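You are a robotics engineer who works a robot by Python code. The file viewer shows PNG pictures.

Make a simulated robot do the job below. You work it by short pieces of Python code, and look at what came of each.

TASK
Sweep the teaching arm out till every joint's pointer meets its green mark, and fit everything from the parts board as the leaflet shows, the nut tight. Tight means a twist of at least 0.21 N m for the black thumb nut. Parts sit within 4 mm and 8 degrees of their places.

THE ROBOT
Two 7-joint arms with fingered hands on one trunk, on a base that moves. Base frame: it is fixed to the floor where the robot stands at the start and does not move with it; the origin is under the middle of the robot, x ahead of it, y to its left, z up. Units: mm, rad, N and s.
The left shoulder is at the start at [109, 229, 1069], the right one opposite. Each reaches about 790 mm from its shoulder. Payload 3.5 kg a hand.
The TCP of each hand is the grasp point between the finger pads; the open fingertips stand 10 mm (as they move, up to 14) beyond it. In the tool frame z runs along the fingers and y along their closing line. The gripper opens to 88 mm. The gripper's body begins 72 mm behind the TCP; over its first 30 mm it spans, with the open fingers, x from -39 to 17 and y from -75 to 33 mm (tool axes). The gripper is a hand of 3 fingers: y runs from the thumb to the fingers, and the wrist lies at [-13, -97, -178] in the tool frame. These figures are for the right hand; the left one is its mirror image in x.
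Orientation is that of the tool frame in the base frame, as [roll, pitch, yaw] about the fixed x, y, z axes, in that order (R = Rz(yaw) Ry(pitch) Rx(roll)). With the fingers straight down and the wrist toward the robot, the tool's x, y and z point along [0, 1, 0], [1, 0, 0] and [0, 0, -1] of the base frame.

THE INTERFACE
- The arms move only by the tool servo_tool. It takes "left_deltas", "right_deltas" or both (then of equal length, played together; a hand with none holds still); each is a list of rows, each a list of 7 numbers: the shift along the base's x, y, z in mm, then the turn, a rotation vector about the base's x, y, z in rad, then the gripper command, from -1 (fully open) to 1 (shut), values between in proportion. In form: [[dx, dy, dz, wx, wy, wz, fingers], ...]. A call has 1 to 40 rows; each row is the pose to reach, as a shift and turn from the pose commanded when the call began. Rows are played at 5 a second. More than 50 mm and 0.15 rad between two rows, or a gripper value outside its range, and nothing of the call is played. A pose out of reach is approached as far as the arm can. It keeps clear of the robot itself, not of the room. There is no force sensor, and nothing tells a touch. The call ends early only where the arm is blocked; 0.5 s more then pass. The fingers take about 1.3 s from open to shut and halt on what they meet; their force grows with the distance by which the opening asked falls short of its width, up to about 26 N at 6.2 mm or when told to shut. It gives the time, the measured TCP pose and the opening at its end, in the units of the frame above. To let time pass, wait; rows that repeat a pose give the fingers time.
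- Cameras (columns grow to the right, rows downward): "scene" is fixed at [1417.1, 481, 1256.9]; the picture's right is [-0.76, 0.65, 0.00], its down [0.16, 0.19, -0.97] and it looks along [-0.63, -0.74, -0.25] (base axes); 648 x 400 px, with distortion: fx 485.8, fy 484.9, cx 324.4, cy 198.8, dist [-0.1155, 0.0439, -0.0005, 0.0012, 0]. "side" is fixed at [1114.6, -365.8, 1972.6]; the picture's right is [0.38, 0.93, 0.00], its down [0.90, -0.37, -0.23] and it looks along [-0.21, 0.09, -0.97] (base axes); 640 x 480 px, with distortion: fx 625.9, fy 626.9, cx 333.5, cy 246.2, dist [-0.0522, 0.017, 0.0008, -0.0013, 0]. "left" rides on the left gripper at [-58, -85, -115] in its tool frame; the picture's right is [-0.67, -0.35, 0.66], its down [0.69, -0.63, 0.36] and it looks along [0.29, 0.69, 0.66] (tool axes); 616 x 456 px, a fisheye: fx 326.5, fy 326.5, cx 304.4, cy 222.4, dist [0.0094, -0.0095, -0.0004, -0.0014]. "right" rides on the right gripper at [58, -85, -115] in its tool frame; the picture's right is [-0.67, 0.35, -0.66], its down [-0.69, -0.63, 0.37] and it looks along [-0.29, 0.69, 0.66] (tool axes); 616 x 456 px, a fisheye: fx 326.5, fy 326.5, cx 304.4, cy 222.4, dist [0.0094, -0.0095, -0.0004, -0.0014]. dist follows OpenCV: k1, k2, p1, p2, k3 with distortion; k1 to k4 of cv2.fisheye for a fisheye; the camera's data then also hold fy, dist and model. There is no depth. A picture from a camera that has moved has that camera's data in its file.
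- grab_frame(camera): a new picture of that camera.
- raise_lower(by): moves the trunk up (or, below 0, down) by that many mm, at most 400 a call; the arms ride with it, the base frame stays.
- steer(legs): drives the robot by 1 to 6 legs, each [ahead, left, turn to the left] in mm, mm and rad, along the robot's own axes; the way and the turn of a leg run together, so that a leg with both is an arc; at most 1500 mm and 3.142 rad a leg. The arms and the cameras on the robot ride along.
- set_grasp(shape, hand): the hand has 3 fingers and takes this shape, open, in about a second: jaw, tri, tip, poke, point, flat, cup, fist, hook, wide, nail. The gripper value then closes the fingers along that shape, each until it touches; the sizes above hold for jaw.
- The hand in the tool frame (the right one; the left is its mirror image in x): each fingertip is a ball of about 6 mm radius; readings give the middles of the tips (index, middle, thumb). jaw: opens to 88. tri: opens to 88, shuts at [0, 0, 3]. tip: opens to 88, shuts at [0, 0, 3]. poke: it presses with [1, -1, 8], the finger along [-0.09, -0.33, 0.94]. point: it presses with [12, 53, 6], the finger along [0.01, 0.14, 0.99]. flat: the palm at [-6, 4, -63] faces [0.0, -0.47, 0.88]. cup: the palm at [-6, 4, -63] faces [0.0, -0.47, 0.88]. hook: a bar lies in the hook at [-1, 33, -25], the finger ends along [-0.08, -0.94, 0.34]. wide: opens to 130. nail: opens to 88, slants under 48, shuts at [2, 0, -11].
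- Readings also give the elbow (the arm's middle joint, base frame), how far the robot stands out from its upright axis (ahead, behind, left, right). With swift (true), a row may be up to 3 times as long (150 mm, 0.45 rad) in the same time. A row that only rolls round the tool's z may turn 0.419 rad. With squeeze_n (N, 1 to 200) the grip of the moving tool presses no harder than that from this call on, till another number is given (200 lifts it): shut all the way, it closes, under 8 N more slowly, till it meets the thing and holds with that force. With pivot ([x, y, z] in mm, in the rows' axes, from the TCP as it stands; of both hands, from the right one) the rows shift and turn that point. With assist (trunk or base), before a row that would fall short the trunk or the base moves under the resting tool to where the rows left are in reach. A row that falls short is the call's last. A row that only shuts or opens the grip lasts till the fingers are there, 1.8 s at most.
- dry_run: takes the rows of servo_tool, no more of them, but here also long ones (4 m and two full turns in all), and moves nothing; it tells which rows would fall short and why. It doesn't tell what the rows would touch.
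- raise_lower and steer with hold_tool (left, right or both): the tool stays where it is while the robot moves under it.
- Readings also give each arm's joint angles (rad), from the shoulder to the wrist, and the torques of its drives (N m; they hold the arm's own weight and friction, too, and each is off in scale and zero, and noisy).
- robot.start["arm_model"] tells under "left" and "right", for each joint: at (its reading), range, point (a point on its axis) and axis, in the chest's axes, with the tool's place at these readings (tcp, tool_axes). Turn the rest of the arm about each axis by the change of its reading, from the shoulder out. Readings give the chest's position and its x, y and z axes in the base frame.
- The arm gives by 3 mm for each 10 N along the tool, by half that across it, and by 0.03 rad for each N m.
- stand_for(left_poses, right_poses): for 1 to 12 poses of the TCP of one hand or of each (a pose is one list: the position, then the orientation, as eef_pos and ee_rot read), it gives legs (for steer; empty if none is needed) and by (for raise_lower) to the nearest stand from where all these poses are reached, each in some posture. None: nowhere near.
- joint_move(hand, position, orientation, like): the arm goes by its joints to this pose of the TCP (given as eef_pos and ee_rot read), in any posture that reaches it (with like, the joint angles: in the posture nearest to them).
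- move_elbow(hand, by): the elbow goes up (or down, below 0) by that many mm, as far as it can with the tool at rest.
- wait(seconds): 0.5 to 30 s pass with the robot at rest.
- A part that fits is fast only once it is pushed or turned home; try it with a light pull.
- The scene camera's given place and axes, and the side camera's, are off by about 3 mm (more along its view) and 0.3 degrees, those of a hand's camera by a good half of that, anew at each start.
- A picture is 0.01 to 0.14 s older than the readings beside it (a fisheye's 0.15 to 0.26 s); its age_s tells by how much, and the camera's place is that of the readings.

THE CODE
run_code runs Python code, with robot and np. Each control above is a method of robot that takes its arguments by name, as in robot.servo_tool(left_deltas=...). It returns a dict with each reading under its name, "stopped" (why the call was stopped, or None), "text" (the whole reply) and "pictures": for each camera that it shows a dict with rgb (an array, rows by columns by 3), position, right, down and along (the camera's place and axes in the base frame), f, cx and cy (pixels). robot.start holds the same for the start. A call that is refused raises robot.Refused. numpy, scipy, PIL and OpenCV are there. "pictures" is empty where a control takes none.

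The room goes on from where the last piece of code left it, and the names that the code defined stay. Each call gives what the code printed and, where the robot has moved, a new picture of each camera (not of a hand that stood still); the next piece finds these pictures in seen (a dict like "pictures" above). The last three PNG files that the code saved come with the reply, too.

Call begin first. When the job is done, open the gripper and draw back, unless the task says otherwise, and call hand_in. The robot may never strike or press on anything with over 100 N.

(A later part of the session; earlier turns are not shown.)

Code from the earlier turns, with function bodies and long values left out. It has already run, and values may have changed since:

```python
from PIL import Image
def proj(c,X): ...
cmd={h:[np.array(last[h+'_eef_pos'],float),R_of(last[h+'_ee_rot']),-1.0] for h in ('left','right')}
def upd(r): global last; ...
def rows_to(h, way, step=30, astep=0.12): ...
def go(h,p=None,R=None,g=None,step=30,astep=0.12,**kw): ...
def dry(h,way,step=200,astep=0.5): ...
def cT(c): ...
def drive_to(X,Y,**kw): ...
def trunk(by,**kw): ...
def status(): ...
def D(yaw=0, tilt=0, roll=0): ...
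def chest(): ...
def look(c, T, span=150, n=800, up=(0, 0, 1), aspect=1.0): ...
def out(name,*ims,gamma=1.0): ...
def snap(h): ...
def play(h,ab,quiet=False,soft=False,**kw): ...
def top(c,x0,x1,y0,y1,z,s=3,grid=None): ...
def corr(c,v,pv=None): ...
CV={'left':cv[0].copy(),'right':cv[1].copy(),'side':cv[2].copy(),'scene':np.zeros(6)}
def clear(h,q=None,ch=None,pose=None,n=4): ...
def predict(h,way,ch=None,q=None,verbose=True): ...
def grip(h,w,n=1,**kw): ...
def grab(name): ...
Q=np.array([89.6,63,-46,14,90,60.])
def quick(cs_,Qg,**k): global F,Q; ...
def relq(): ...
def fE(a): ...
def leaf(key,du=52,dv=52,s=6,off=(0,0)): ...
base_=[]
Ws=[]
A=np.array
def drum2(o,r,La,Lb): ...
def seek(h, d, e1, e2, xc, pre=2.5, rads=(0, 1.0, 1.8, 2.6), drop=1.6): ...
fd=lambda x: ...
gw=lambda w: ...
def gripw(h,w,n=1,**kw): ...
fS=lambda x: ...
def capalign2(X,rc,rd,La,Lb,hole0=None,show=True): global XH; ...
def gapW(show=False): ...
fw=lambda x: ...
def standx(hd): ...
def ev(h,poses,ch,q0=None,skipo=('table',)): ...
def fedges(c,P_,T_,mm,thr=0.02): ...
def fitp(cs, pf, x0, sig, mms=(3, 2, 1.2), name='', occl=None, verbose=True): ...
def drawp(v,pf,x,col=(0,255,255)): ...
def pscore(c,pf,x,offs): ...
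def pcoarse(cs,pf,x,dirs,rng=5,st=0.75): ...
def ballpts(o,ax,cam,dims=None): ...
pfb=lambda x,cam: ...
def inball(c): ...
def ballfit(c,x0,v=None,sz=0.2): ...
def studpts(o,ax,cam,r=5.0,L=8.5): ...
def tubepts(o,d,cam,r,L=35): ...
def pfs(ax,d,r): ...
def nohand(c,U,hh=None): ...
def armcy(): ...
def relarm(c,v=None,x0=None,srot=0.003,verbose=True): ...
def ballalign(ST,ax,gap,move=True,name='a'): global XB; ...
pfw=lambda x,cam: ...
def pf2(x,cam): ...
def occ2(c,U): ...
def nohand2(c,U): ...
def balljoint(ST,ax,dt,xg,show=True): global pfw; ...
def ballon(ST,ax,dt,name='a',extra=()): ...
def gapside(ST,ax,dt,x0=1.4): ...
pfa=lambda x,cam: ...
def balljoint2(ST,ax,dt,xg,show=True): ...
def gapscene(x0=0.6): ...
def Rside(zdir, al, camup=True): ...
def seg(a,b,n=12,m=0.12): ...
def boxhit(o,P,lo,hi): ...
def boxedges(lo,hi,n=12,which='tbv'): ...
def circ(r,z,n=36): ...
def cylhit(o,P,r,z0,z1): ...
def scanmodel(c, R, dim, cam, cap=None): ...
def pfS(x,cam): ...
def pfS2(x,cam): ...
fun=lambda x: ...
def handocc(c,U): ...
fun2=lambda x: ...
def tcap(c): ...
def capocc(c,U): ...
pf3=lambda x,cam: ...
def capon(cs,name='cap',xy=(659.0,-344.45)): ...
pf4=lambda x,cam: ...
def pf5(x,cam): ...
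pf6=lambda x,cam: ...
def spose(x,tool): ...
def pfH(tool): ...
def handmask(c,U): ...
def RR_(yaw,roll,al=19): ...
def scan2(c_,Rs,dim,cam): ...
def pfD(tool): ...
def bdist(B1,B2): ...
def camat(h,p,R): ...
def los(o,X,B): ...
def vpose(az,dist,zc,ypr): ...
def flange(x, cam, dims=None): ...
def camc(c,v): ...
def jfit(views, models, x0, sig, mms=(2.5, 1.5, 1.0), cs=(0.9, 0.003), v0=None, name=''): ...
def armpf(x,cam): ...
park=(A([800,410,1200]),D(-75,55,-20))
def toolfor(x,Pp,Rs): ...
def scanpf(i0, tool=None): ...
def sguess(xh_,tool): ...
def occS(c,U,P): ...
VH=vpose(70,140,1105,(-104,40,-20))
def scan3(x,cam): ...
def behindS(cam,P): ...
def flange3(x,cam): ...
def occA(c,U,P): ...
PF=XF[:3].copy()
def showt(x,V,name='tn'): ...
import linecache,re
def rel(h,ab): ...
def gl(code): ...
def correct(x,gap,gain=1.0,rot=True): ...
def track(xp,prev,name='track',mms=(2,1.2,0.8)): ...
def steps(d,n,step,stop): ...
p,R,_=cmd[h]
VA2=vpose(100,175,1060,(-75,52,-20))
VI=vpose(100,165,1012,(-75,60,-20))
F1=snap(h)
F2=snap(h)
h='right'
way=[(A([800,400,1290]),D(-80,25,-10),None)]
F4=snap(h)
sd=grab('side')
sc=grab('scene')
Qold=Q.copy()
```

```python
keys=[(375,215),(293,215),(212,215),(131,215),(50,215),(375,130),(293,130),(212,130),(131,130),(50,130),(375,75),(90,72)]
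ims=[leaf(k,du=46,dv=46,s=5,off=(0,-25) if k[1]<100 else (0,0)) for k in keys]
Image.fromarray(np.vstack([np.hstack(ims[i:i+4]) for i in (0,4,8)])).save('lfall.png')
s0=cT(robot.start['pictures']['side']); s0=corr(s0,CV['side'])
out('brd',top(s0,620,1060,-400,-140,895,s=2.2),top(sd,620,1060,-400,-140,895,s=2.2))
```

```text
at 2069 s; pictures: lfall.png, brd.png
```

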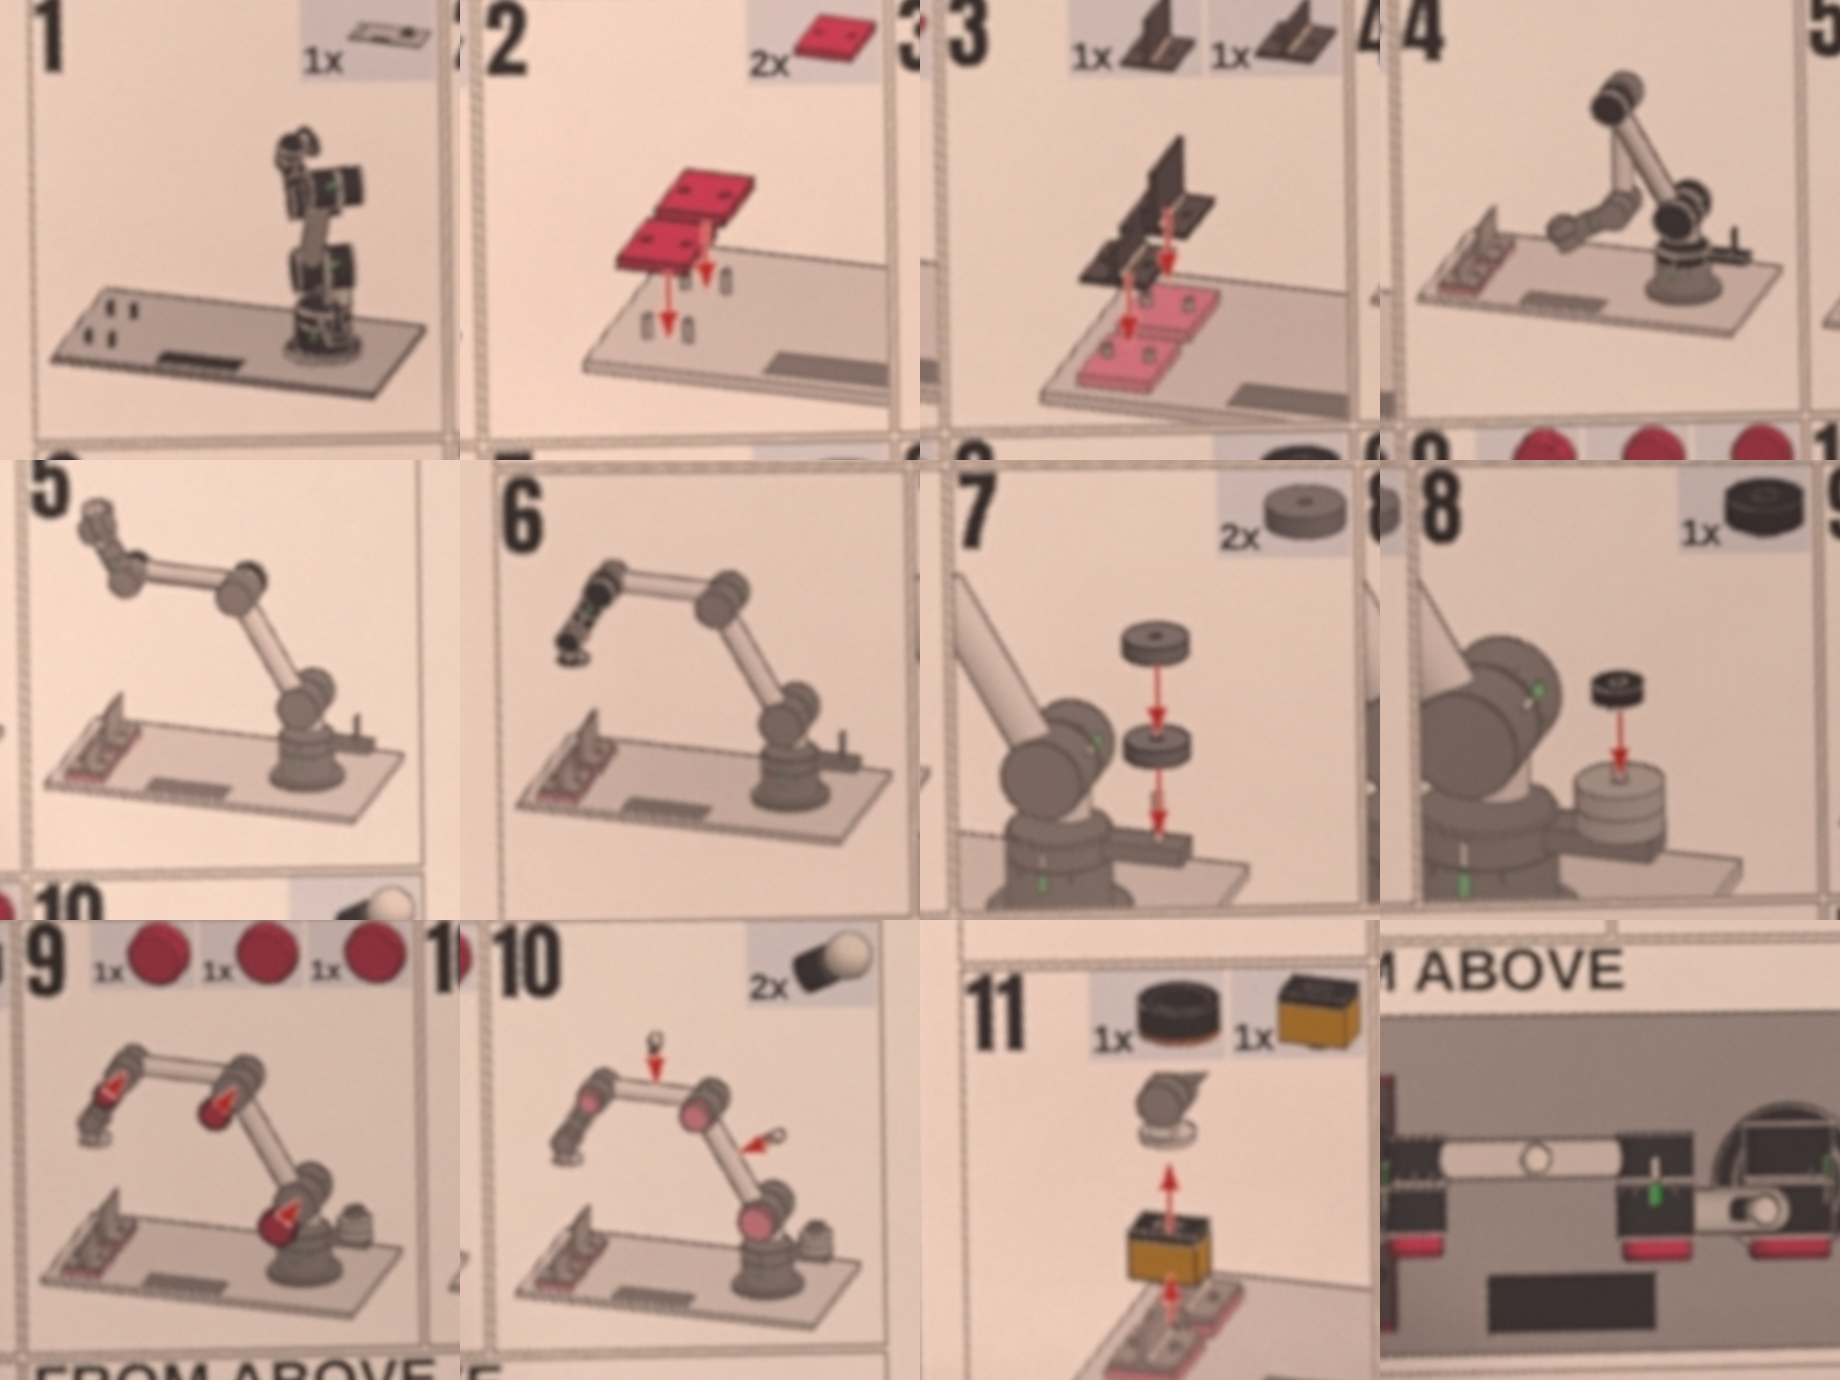

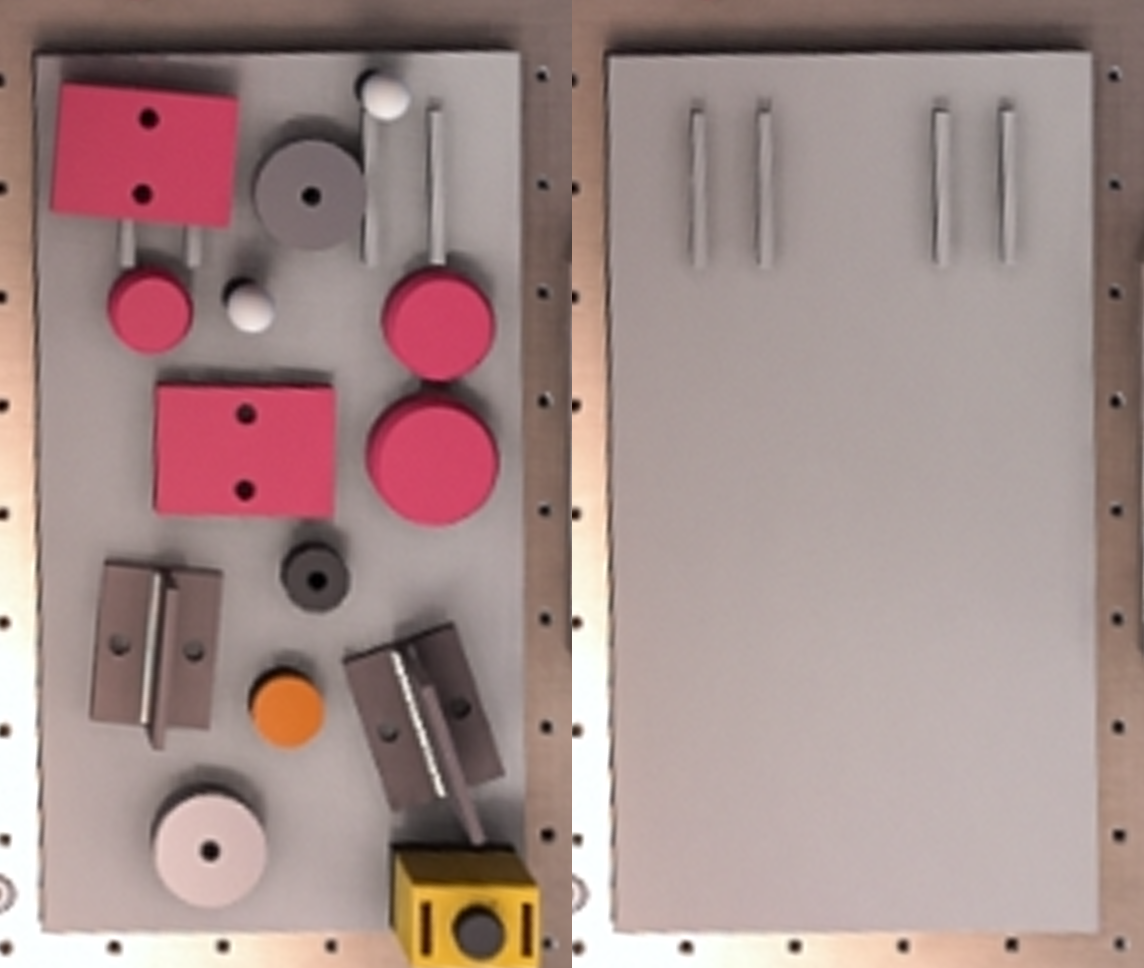

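```python
h='right'
VK=(A([800,265,1255]),D(-40,52))
way=[(A([790,330,1290]),D(-60,40,-5),None),(*VK,None)]
predict(h,way); c_=camat(h,*VK)
for X in ([896,290,1135],[892,0,935]): U=proj(c_,A([X])); print(U.round(),nohand(c_,U,'right'))
r=dry(h,way)
if 'every row' in r['text']:
    play(h,rows_to(h,way,25,0.1)); print(clear(h))
    F5=snap(h); sd=grab('side')
    out('fin',look(F5,A([905,290,1130]),span=150,n=640),look(F5,A([900,0,975]),span=220,n=640),look(sd,A([931,50,1110]),span=300,n=640),gamma=0.7)
```

```text
pred right err 0.0 margin 0.41 q [ 0.99  0.79 -0.68  1.43  2.01 -0.4  -0.6 ] elbow [ 491.58  623.46 1229.33] [(86, 'cam', 'leaflet'), (96, 'thumb', 'leaflet'), (98, 'fingers', 'tarm'), (102, 'thumb', 'tarm')]
[[ 59. 305.]] [ True]
[[170. 448.]] [ True]
every row is in reach
right fingertips at the last pose, as now bent (base frame): [[855.0, 28.0, 1268.0], [842.0, 20.0, 1268.0], [837.0, 44.0, 1239.0]]
right at [ 800.12  266.47 1255.6 ] err [0.12 1.47 0.6 ] rerr [ 0.11 -0.32 -0.19] w 23.0 t 2071.2
[(87, 'cam', 'leaflet'), (97, 'fingers', 'tarm'), (98, 'thumb', 'leaflet'), (102, 'thumb', 'tarm')]
at 2072 s; pictures: scene, right, side, fin.png
```

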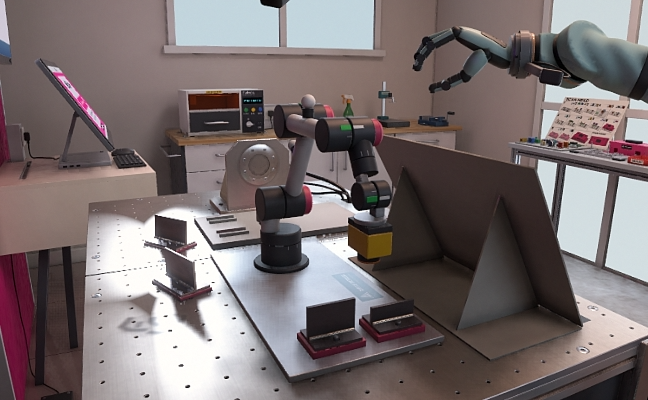

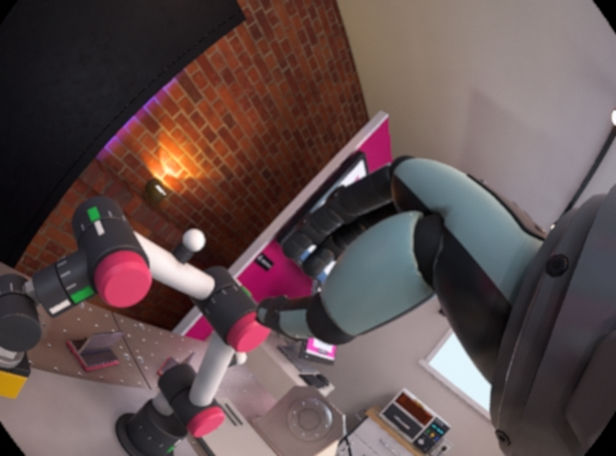

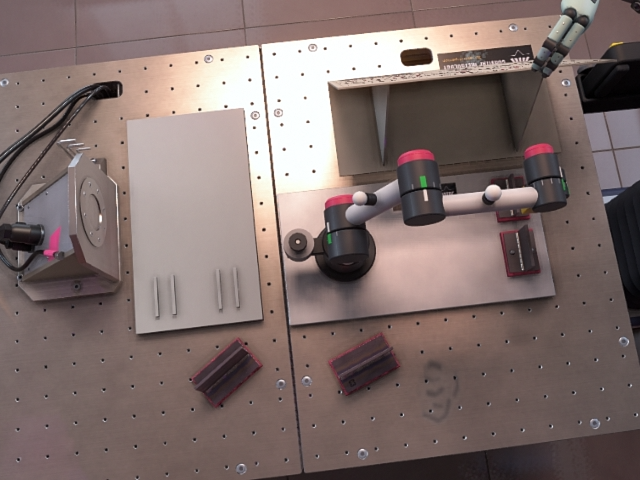

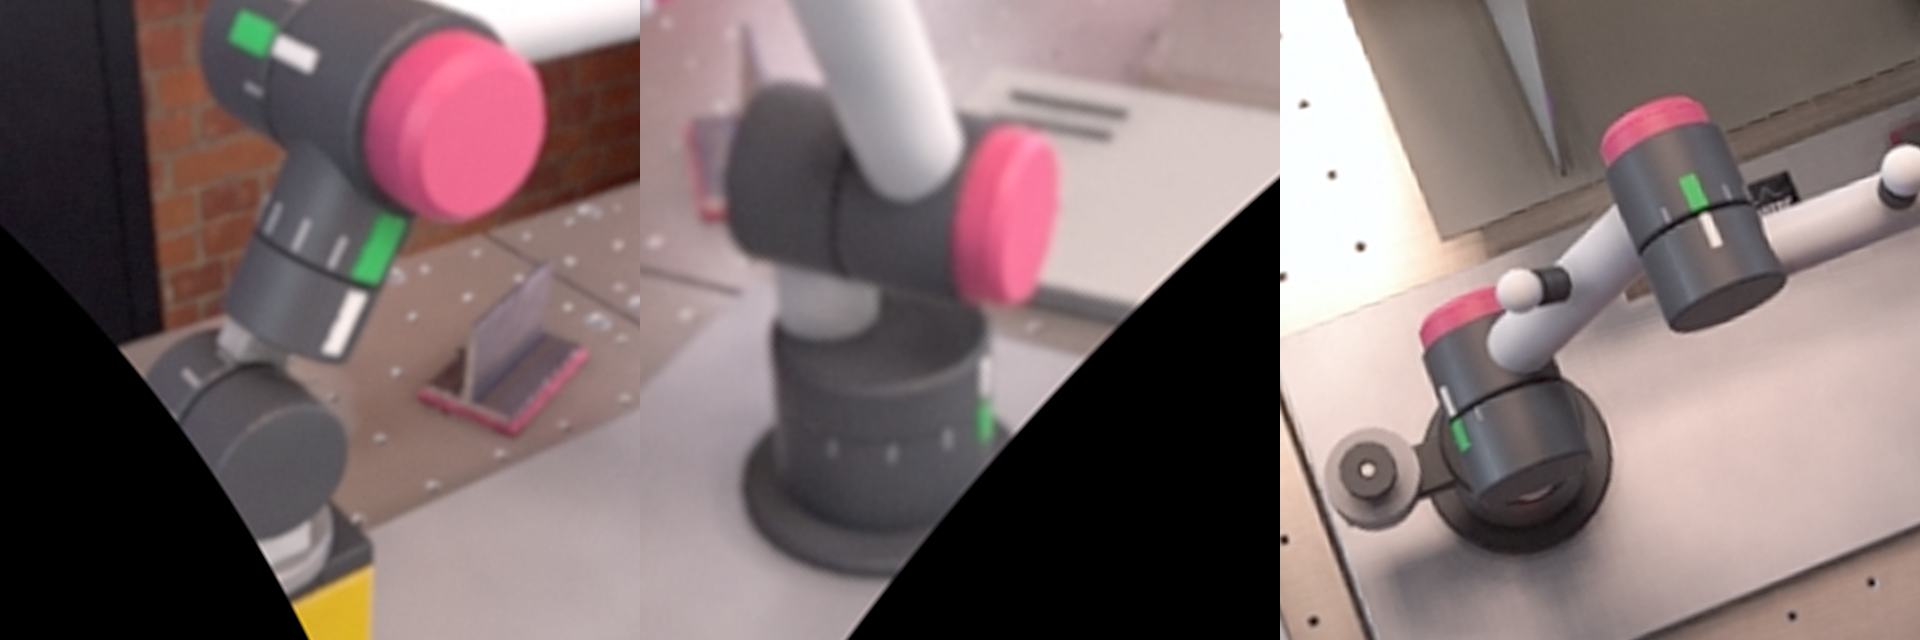

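```python
h='right'
way=[(A([740,380,1400]),D(-65,35),-1.0)]
predict(h,way); play(h,rows_to(h,way,30,0.1)); print(clear(h))
p,R,_=cmd['left']; play('left',[(p,R,-1.0)])
drive_to(868,1070); status()
sdA=grab('side'); scA=grab('scene')
upd(robot.wait(seconds=20))
sd=grab('side'); sc=grab('scene')
quick([sd,sc],Q.copy()); print(relq())
sc0=corr(cT(robot.start['pictures']['scene']),CV['scene'])
Image.fromarray(np.vstack([np.hstack([s0['rgb'],sd['rgb']]),np.hstack([sc0['rgb'][:,:640],sc['rgb'][:,:640]])])).save('cmp.png')
out('fin',look(scA,A([915,290,1080]),span=260,n=700),look(sc,A([915,290,1080]),span=260,n=700),gamma=0.8)
```

```text
pred right err 0.0 margin 0.5 q [ 1.4   1.26 -0.77  2.01  1.37 -1.13  1.14] elbow [ 421.94  673.3  1381.93] [(111, 'thumb', 'leaflet'), (113, 'cam', 'leaflet'), (117, 'fingers', 'tarm'), (120, 'thumb', 'tarm')]
right at [ 738.41  379.49 1401.6 ] err [-1.59 -0.51  1.6 ] rerr [ 0.01 -0.25  0.06] w 81.5 t 2073.7
[(217, 'thumb', 'leaflet'), (266, 'fingers', 'leaflet'), (266, 'fingers', 'tarm'), (275, 'thumb', 'tarm')]
left at [1009.72  400.9  1419.7 ] err [-2.68  2.46  0.1 ] rerr [-0.17 -0.2   0.15] w 80.9 t 2078.9
base [ 868.67 1069.43  -90.45]
left [ 992.66  576.23 1420.2 ] w 80.9 jaw elbow [1350.98  861.34 1368.1 ] q [1.318, 1.365, -1.08, 2.314, -0.124, -0.747, 0.386]
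right [ 722.6   557.36 1401.8 ] w 81.5 jaw elbow [ 404.31  840.84 1371.7 ] q [1.347, 1.23, -0.689, 2.025, 1.386, -1.187, 1.141]
base [ 868.67 1069.43  -90.45] chest [ 868.69 1094.18 1310.7 ] [-385.0, 70.0]
Q [ 89.98  59.39  -1.52 -61.24  -0.   -28.98] n [460, 681] med res px 0.37
[ 90.   59.4 -60.9 -59.7  -0.  -29. ]
at 2102 s; pictures: scene, right, left, side, cmp.png, fin.png
```

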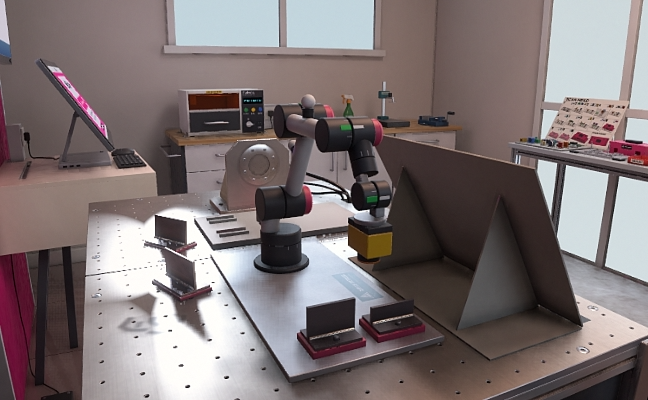

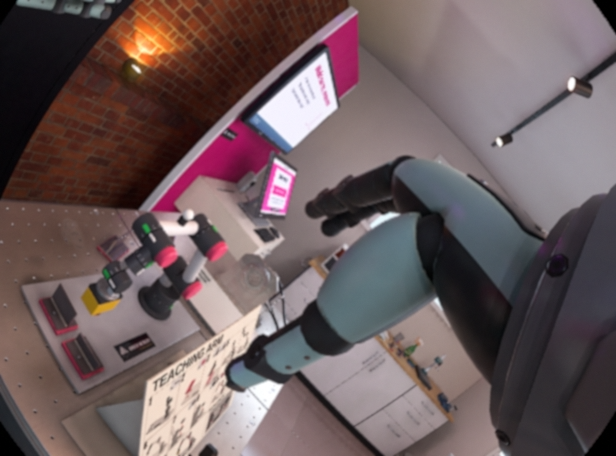

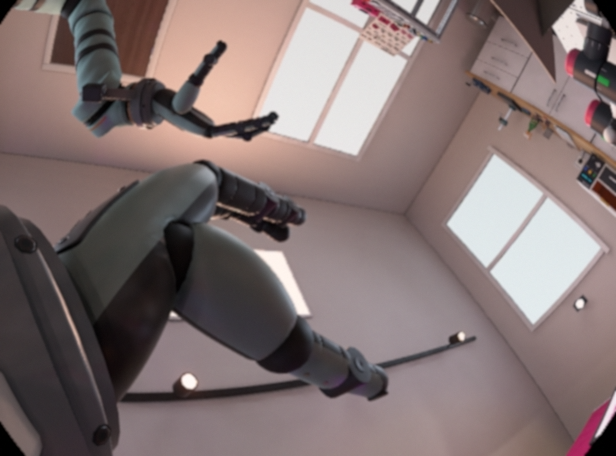

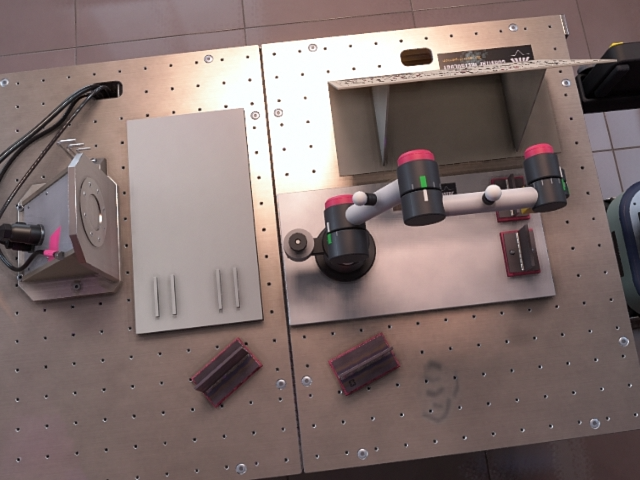

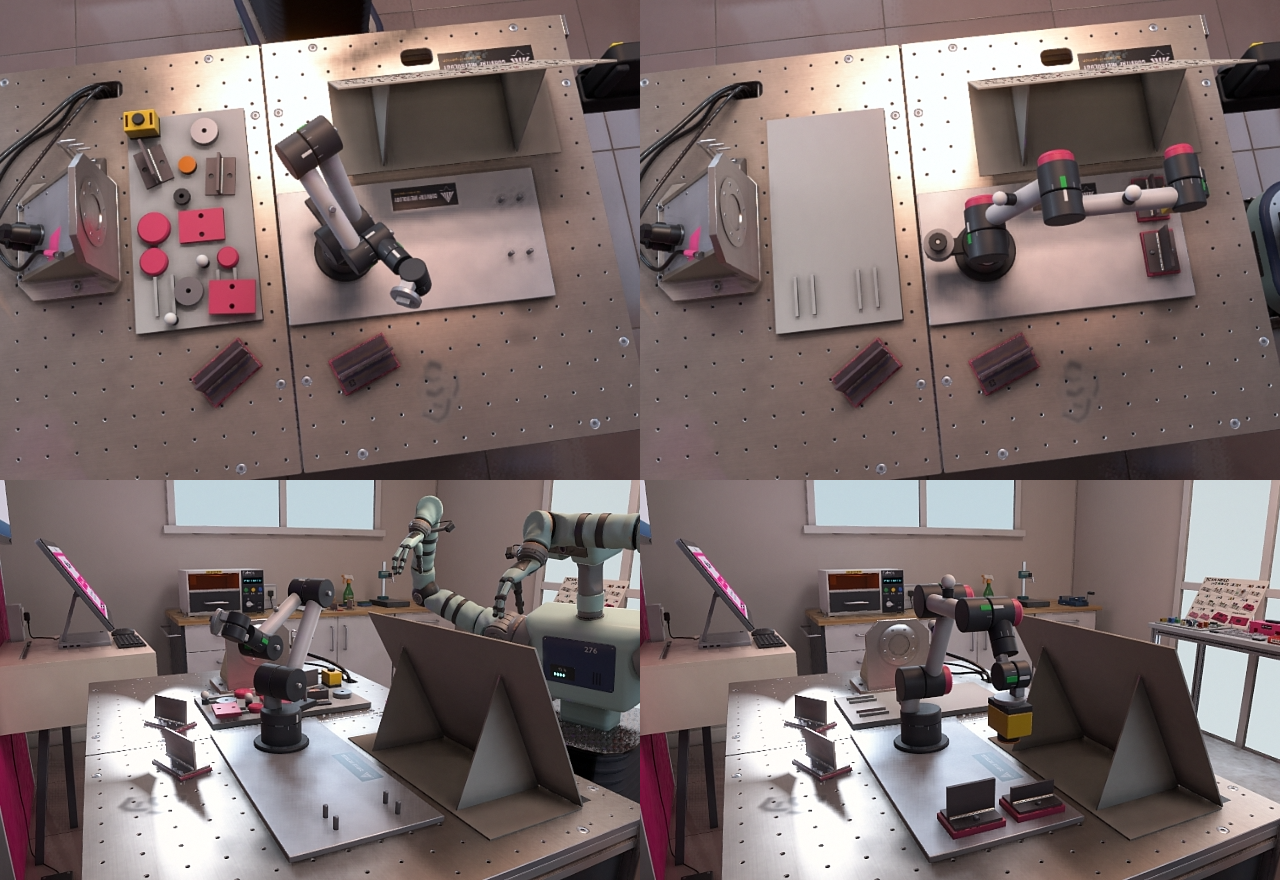

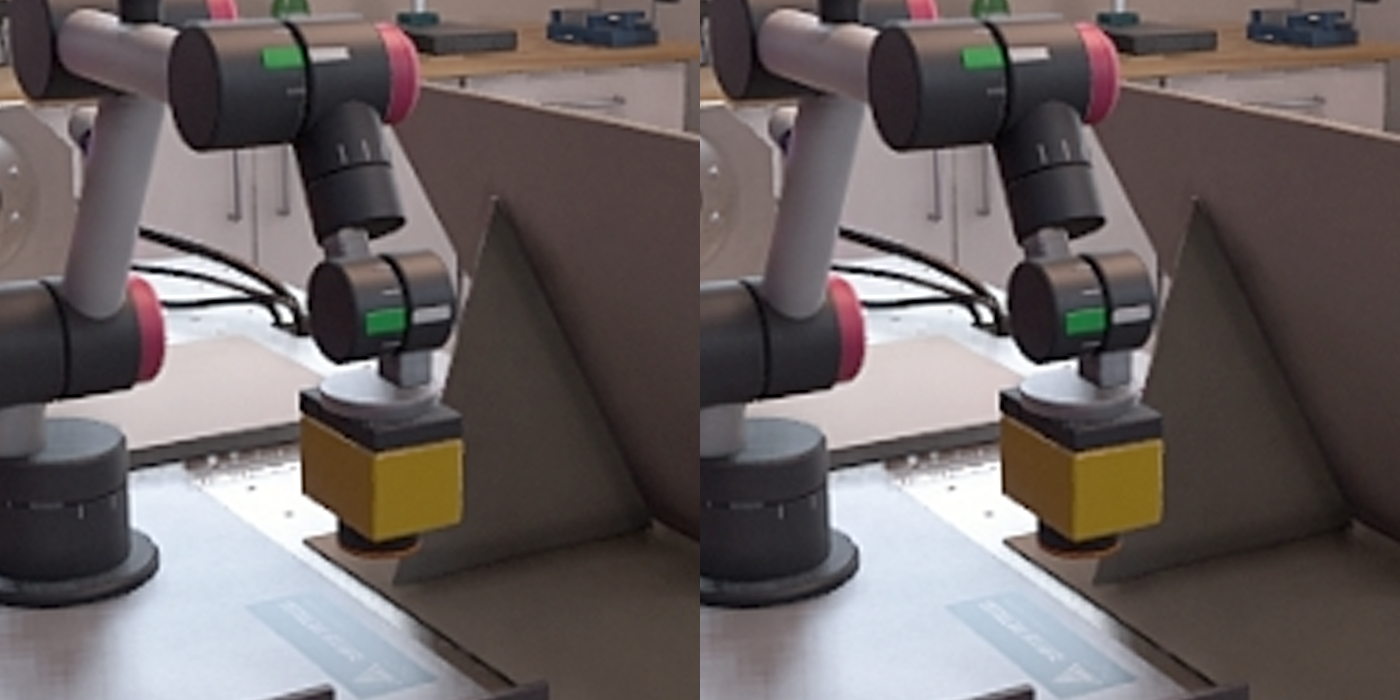

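```python
print(np.array(Ws).round(2)); print(np.array(base_).round(2))
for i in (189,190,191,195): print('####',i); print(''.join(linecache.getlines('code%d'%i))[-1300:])
```

```text
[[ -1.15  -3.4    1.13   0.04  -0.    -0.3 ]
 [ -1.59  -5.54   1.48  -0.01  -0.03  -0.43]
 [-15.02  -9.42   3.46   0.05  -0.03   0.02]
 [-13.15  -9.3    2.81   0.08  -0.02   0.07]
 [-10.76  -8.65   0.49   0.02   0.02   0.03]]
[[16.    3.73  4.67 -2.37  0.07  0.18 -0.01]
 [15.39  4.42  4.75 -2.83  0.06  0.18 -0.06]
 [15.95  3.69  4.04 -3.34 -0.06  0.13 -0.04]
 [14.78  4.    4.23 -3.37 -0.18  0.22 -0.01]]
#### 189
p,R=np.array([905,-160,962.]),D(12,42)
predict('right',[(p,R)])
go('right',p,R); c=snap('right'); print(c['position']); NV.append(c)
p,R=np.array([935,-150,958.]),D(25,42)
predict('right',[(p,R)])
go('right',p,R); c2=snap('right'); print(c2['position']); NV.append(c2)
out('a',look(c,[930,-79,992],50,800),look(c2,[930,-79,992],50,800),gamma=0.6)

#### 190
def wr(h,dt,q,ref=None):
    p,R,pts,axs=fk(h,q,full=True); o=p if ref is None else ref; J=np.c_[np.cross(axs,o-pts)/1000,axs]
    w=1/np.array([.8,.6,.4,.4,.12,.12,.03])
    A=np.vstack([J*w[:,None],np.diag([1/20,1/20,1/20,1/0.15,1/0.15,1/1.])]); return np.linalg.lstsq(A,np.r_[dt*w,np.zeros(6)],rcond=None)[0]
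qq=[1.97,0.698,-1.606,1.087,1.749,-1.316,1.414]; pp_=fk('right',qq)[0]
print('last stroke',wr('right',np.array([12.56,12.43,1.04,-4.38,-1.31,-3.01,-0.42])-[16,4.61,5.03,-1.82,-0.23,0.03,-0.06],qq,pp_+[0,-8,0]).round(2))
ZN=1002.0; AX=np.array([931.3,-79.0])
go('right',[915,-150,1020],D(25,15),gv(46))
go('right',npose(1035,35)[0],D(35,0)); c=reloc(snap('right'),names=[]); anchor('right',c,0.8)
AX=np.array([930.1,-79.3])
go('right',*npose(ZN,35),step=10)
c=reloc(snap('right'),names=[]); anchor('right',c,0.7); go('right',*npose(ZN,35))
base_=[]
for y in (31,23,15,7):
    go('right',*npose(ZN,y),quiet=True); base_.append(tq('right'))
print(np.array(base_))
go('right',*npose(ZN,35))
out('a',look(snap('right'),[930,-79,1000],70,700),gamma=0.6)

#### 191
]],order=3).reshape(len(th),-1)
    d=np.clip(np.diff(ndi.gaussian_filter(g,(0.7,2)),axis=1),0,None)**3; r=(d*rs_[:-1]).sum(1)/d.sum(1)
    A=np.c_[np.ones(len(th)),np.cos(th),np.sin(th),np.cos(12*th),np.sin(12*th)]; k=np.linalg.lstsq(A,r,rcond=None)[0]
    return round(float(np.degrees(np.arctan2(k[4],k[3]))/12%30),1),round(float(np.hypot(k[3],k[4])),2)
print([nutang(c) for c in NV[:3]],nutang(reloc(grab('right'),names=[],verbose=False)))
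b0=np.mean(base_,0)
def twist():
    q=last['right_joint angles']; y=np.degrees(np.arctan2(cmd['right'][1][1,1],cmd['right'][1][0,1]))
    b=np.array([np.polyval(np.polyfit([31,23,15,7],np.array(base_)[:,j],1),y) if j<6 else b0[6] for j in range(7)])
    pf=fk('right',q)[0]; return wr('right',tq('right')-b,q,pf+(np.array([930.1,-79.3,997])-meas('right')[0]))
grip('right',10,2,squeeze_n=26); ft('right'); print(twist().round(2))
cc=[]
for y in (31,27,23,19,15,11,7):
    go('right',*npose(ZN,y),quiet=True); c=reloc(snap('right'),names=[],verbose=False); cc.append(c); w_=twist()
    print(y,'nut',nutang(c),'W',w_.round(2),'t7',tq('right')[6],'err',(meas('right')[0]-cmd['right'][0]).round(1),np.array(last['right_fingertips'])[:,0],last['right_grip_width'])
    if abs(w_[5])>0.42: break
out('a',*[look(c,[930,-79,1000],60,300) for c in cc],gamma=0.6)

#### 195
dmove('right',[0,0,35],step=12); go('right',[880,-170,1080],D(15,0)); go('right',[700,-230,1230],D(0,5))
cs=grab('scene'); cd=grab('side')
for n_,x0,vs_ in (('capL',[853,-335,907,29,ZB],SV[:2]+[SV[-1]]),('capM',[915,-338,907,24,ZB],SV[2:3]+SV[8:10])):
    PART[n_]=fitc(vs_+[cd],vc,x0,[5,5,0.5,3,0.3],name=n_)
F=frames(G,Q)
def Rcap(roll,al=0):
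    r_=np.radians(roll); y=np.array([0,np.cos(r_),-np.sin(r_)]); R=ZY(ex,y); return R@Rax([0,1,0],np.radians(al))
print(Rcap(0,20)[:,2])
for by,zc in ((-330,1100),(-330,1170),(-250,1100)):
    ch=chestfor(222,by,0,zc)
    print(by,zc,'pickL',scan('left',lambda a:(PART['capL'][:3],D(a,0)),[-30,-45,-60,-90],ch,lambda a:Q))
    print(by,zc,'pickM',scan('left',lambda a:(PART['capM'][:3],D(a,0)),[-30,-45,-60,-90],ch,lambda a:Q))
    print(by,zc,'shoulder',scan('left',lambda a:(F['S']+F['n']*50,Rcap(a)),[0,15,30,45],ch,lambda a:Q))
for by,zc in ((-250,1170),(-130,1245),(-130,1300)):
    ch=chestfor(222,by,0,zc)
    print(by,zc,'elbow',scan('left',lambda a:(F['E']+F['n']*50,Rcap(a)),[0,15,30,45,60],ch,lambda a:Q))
at 2102 s; pictures: none, as the robot has not moved
```

Request:
hand_in()

```text
Handed in.
```

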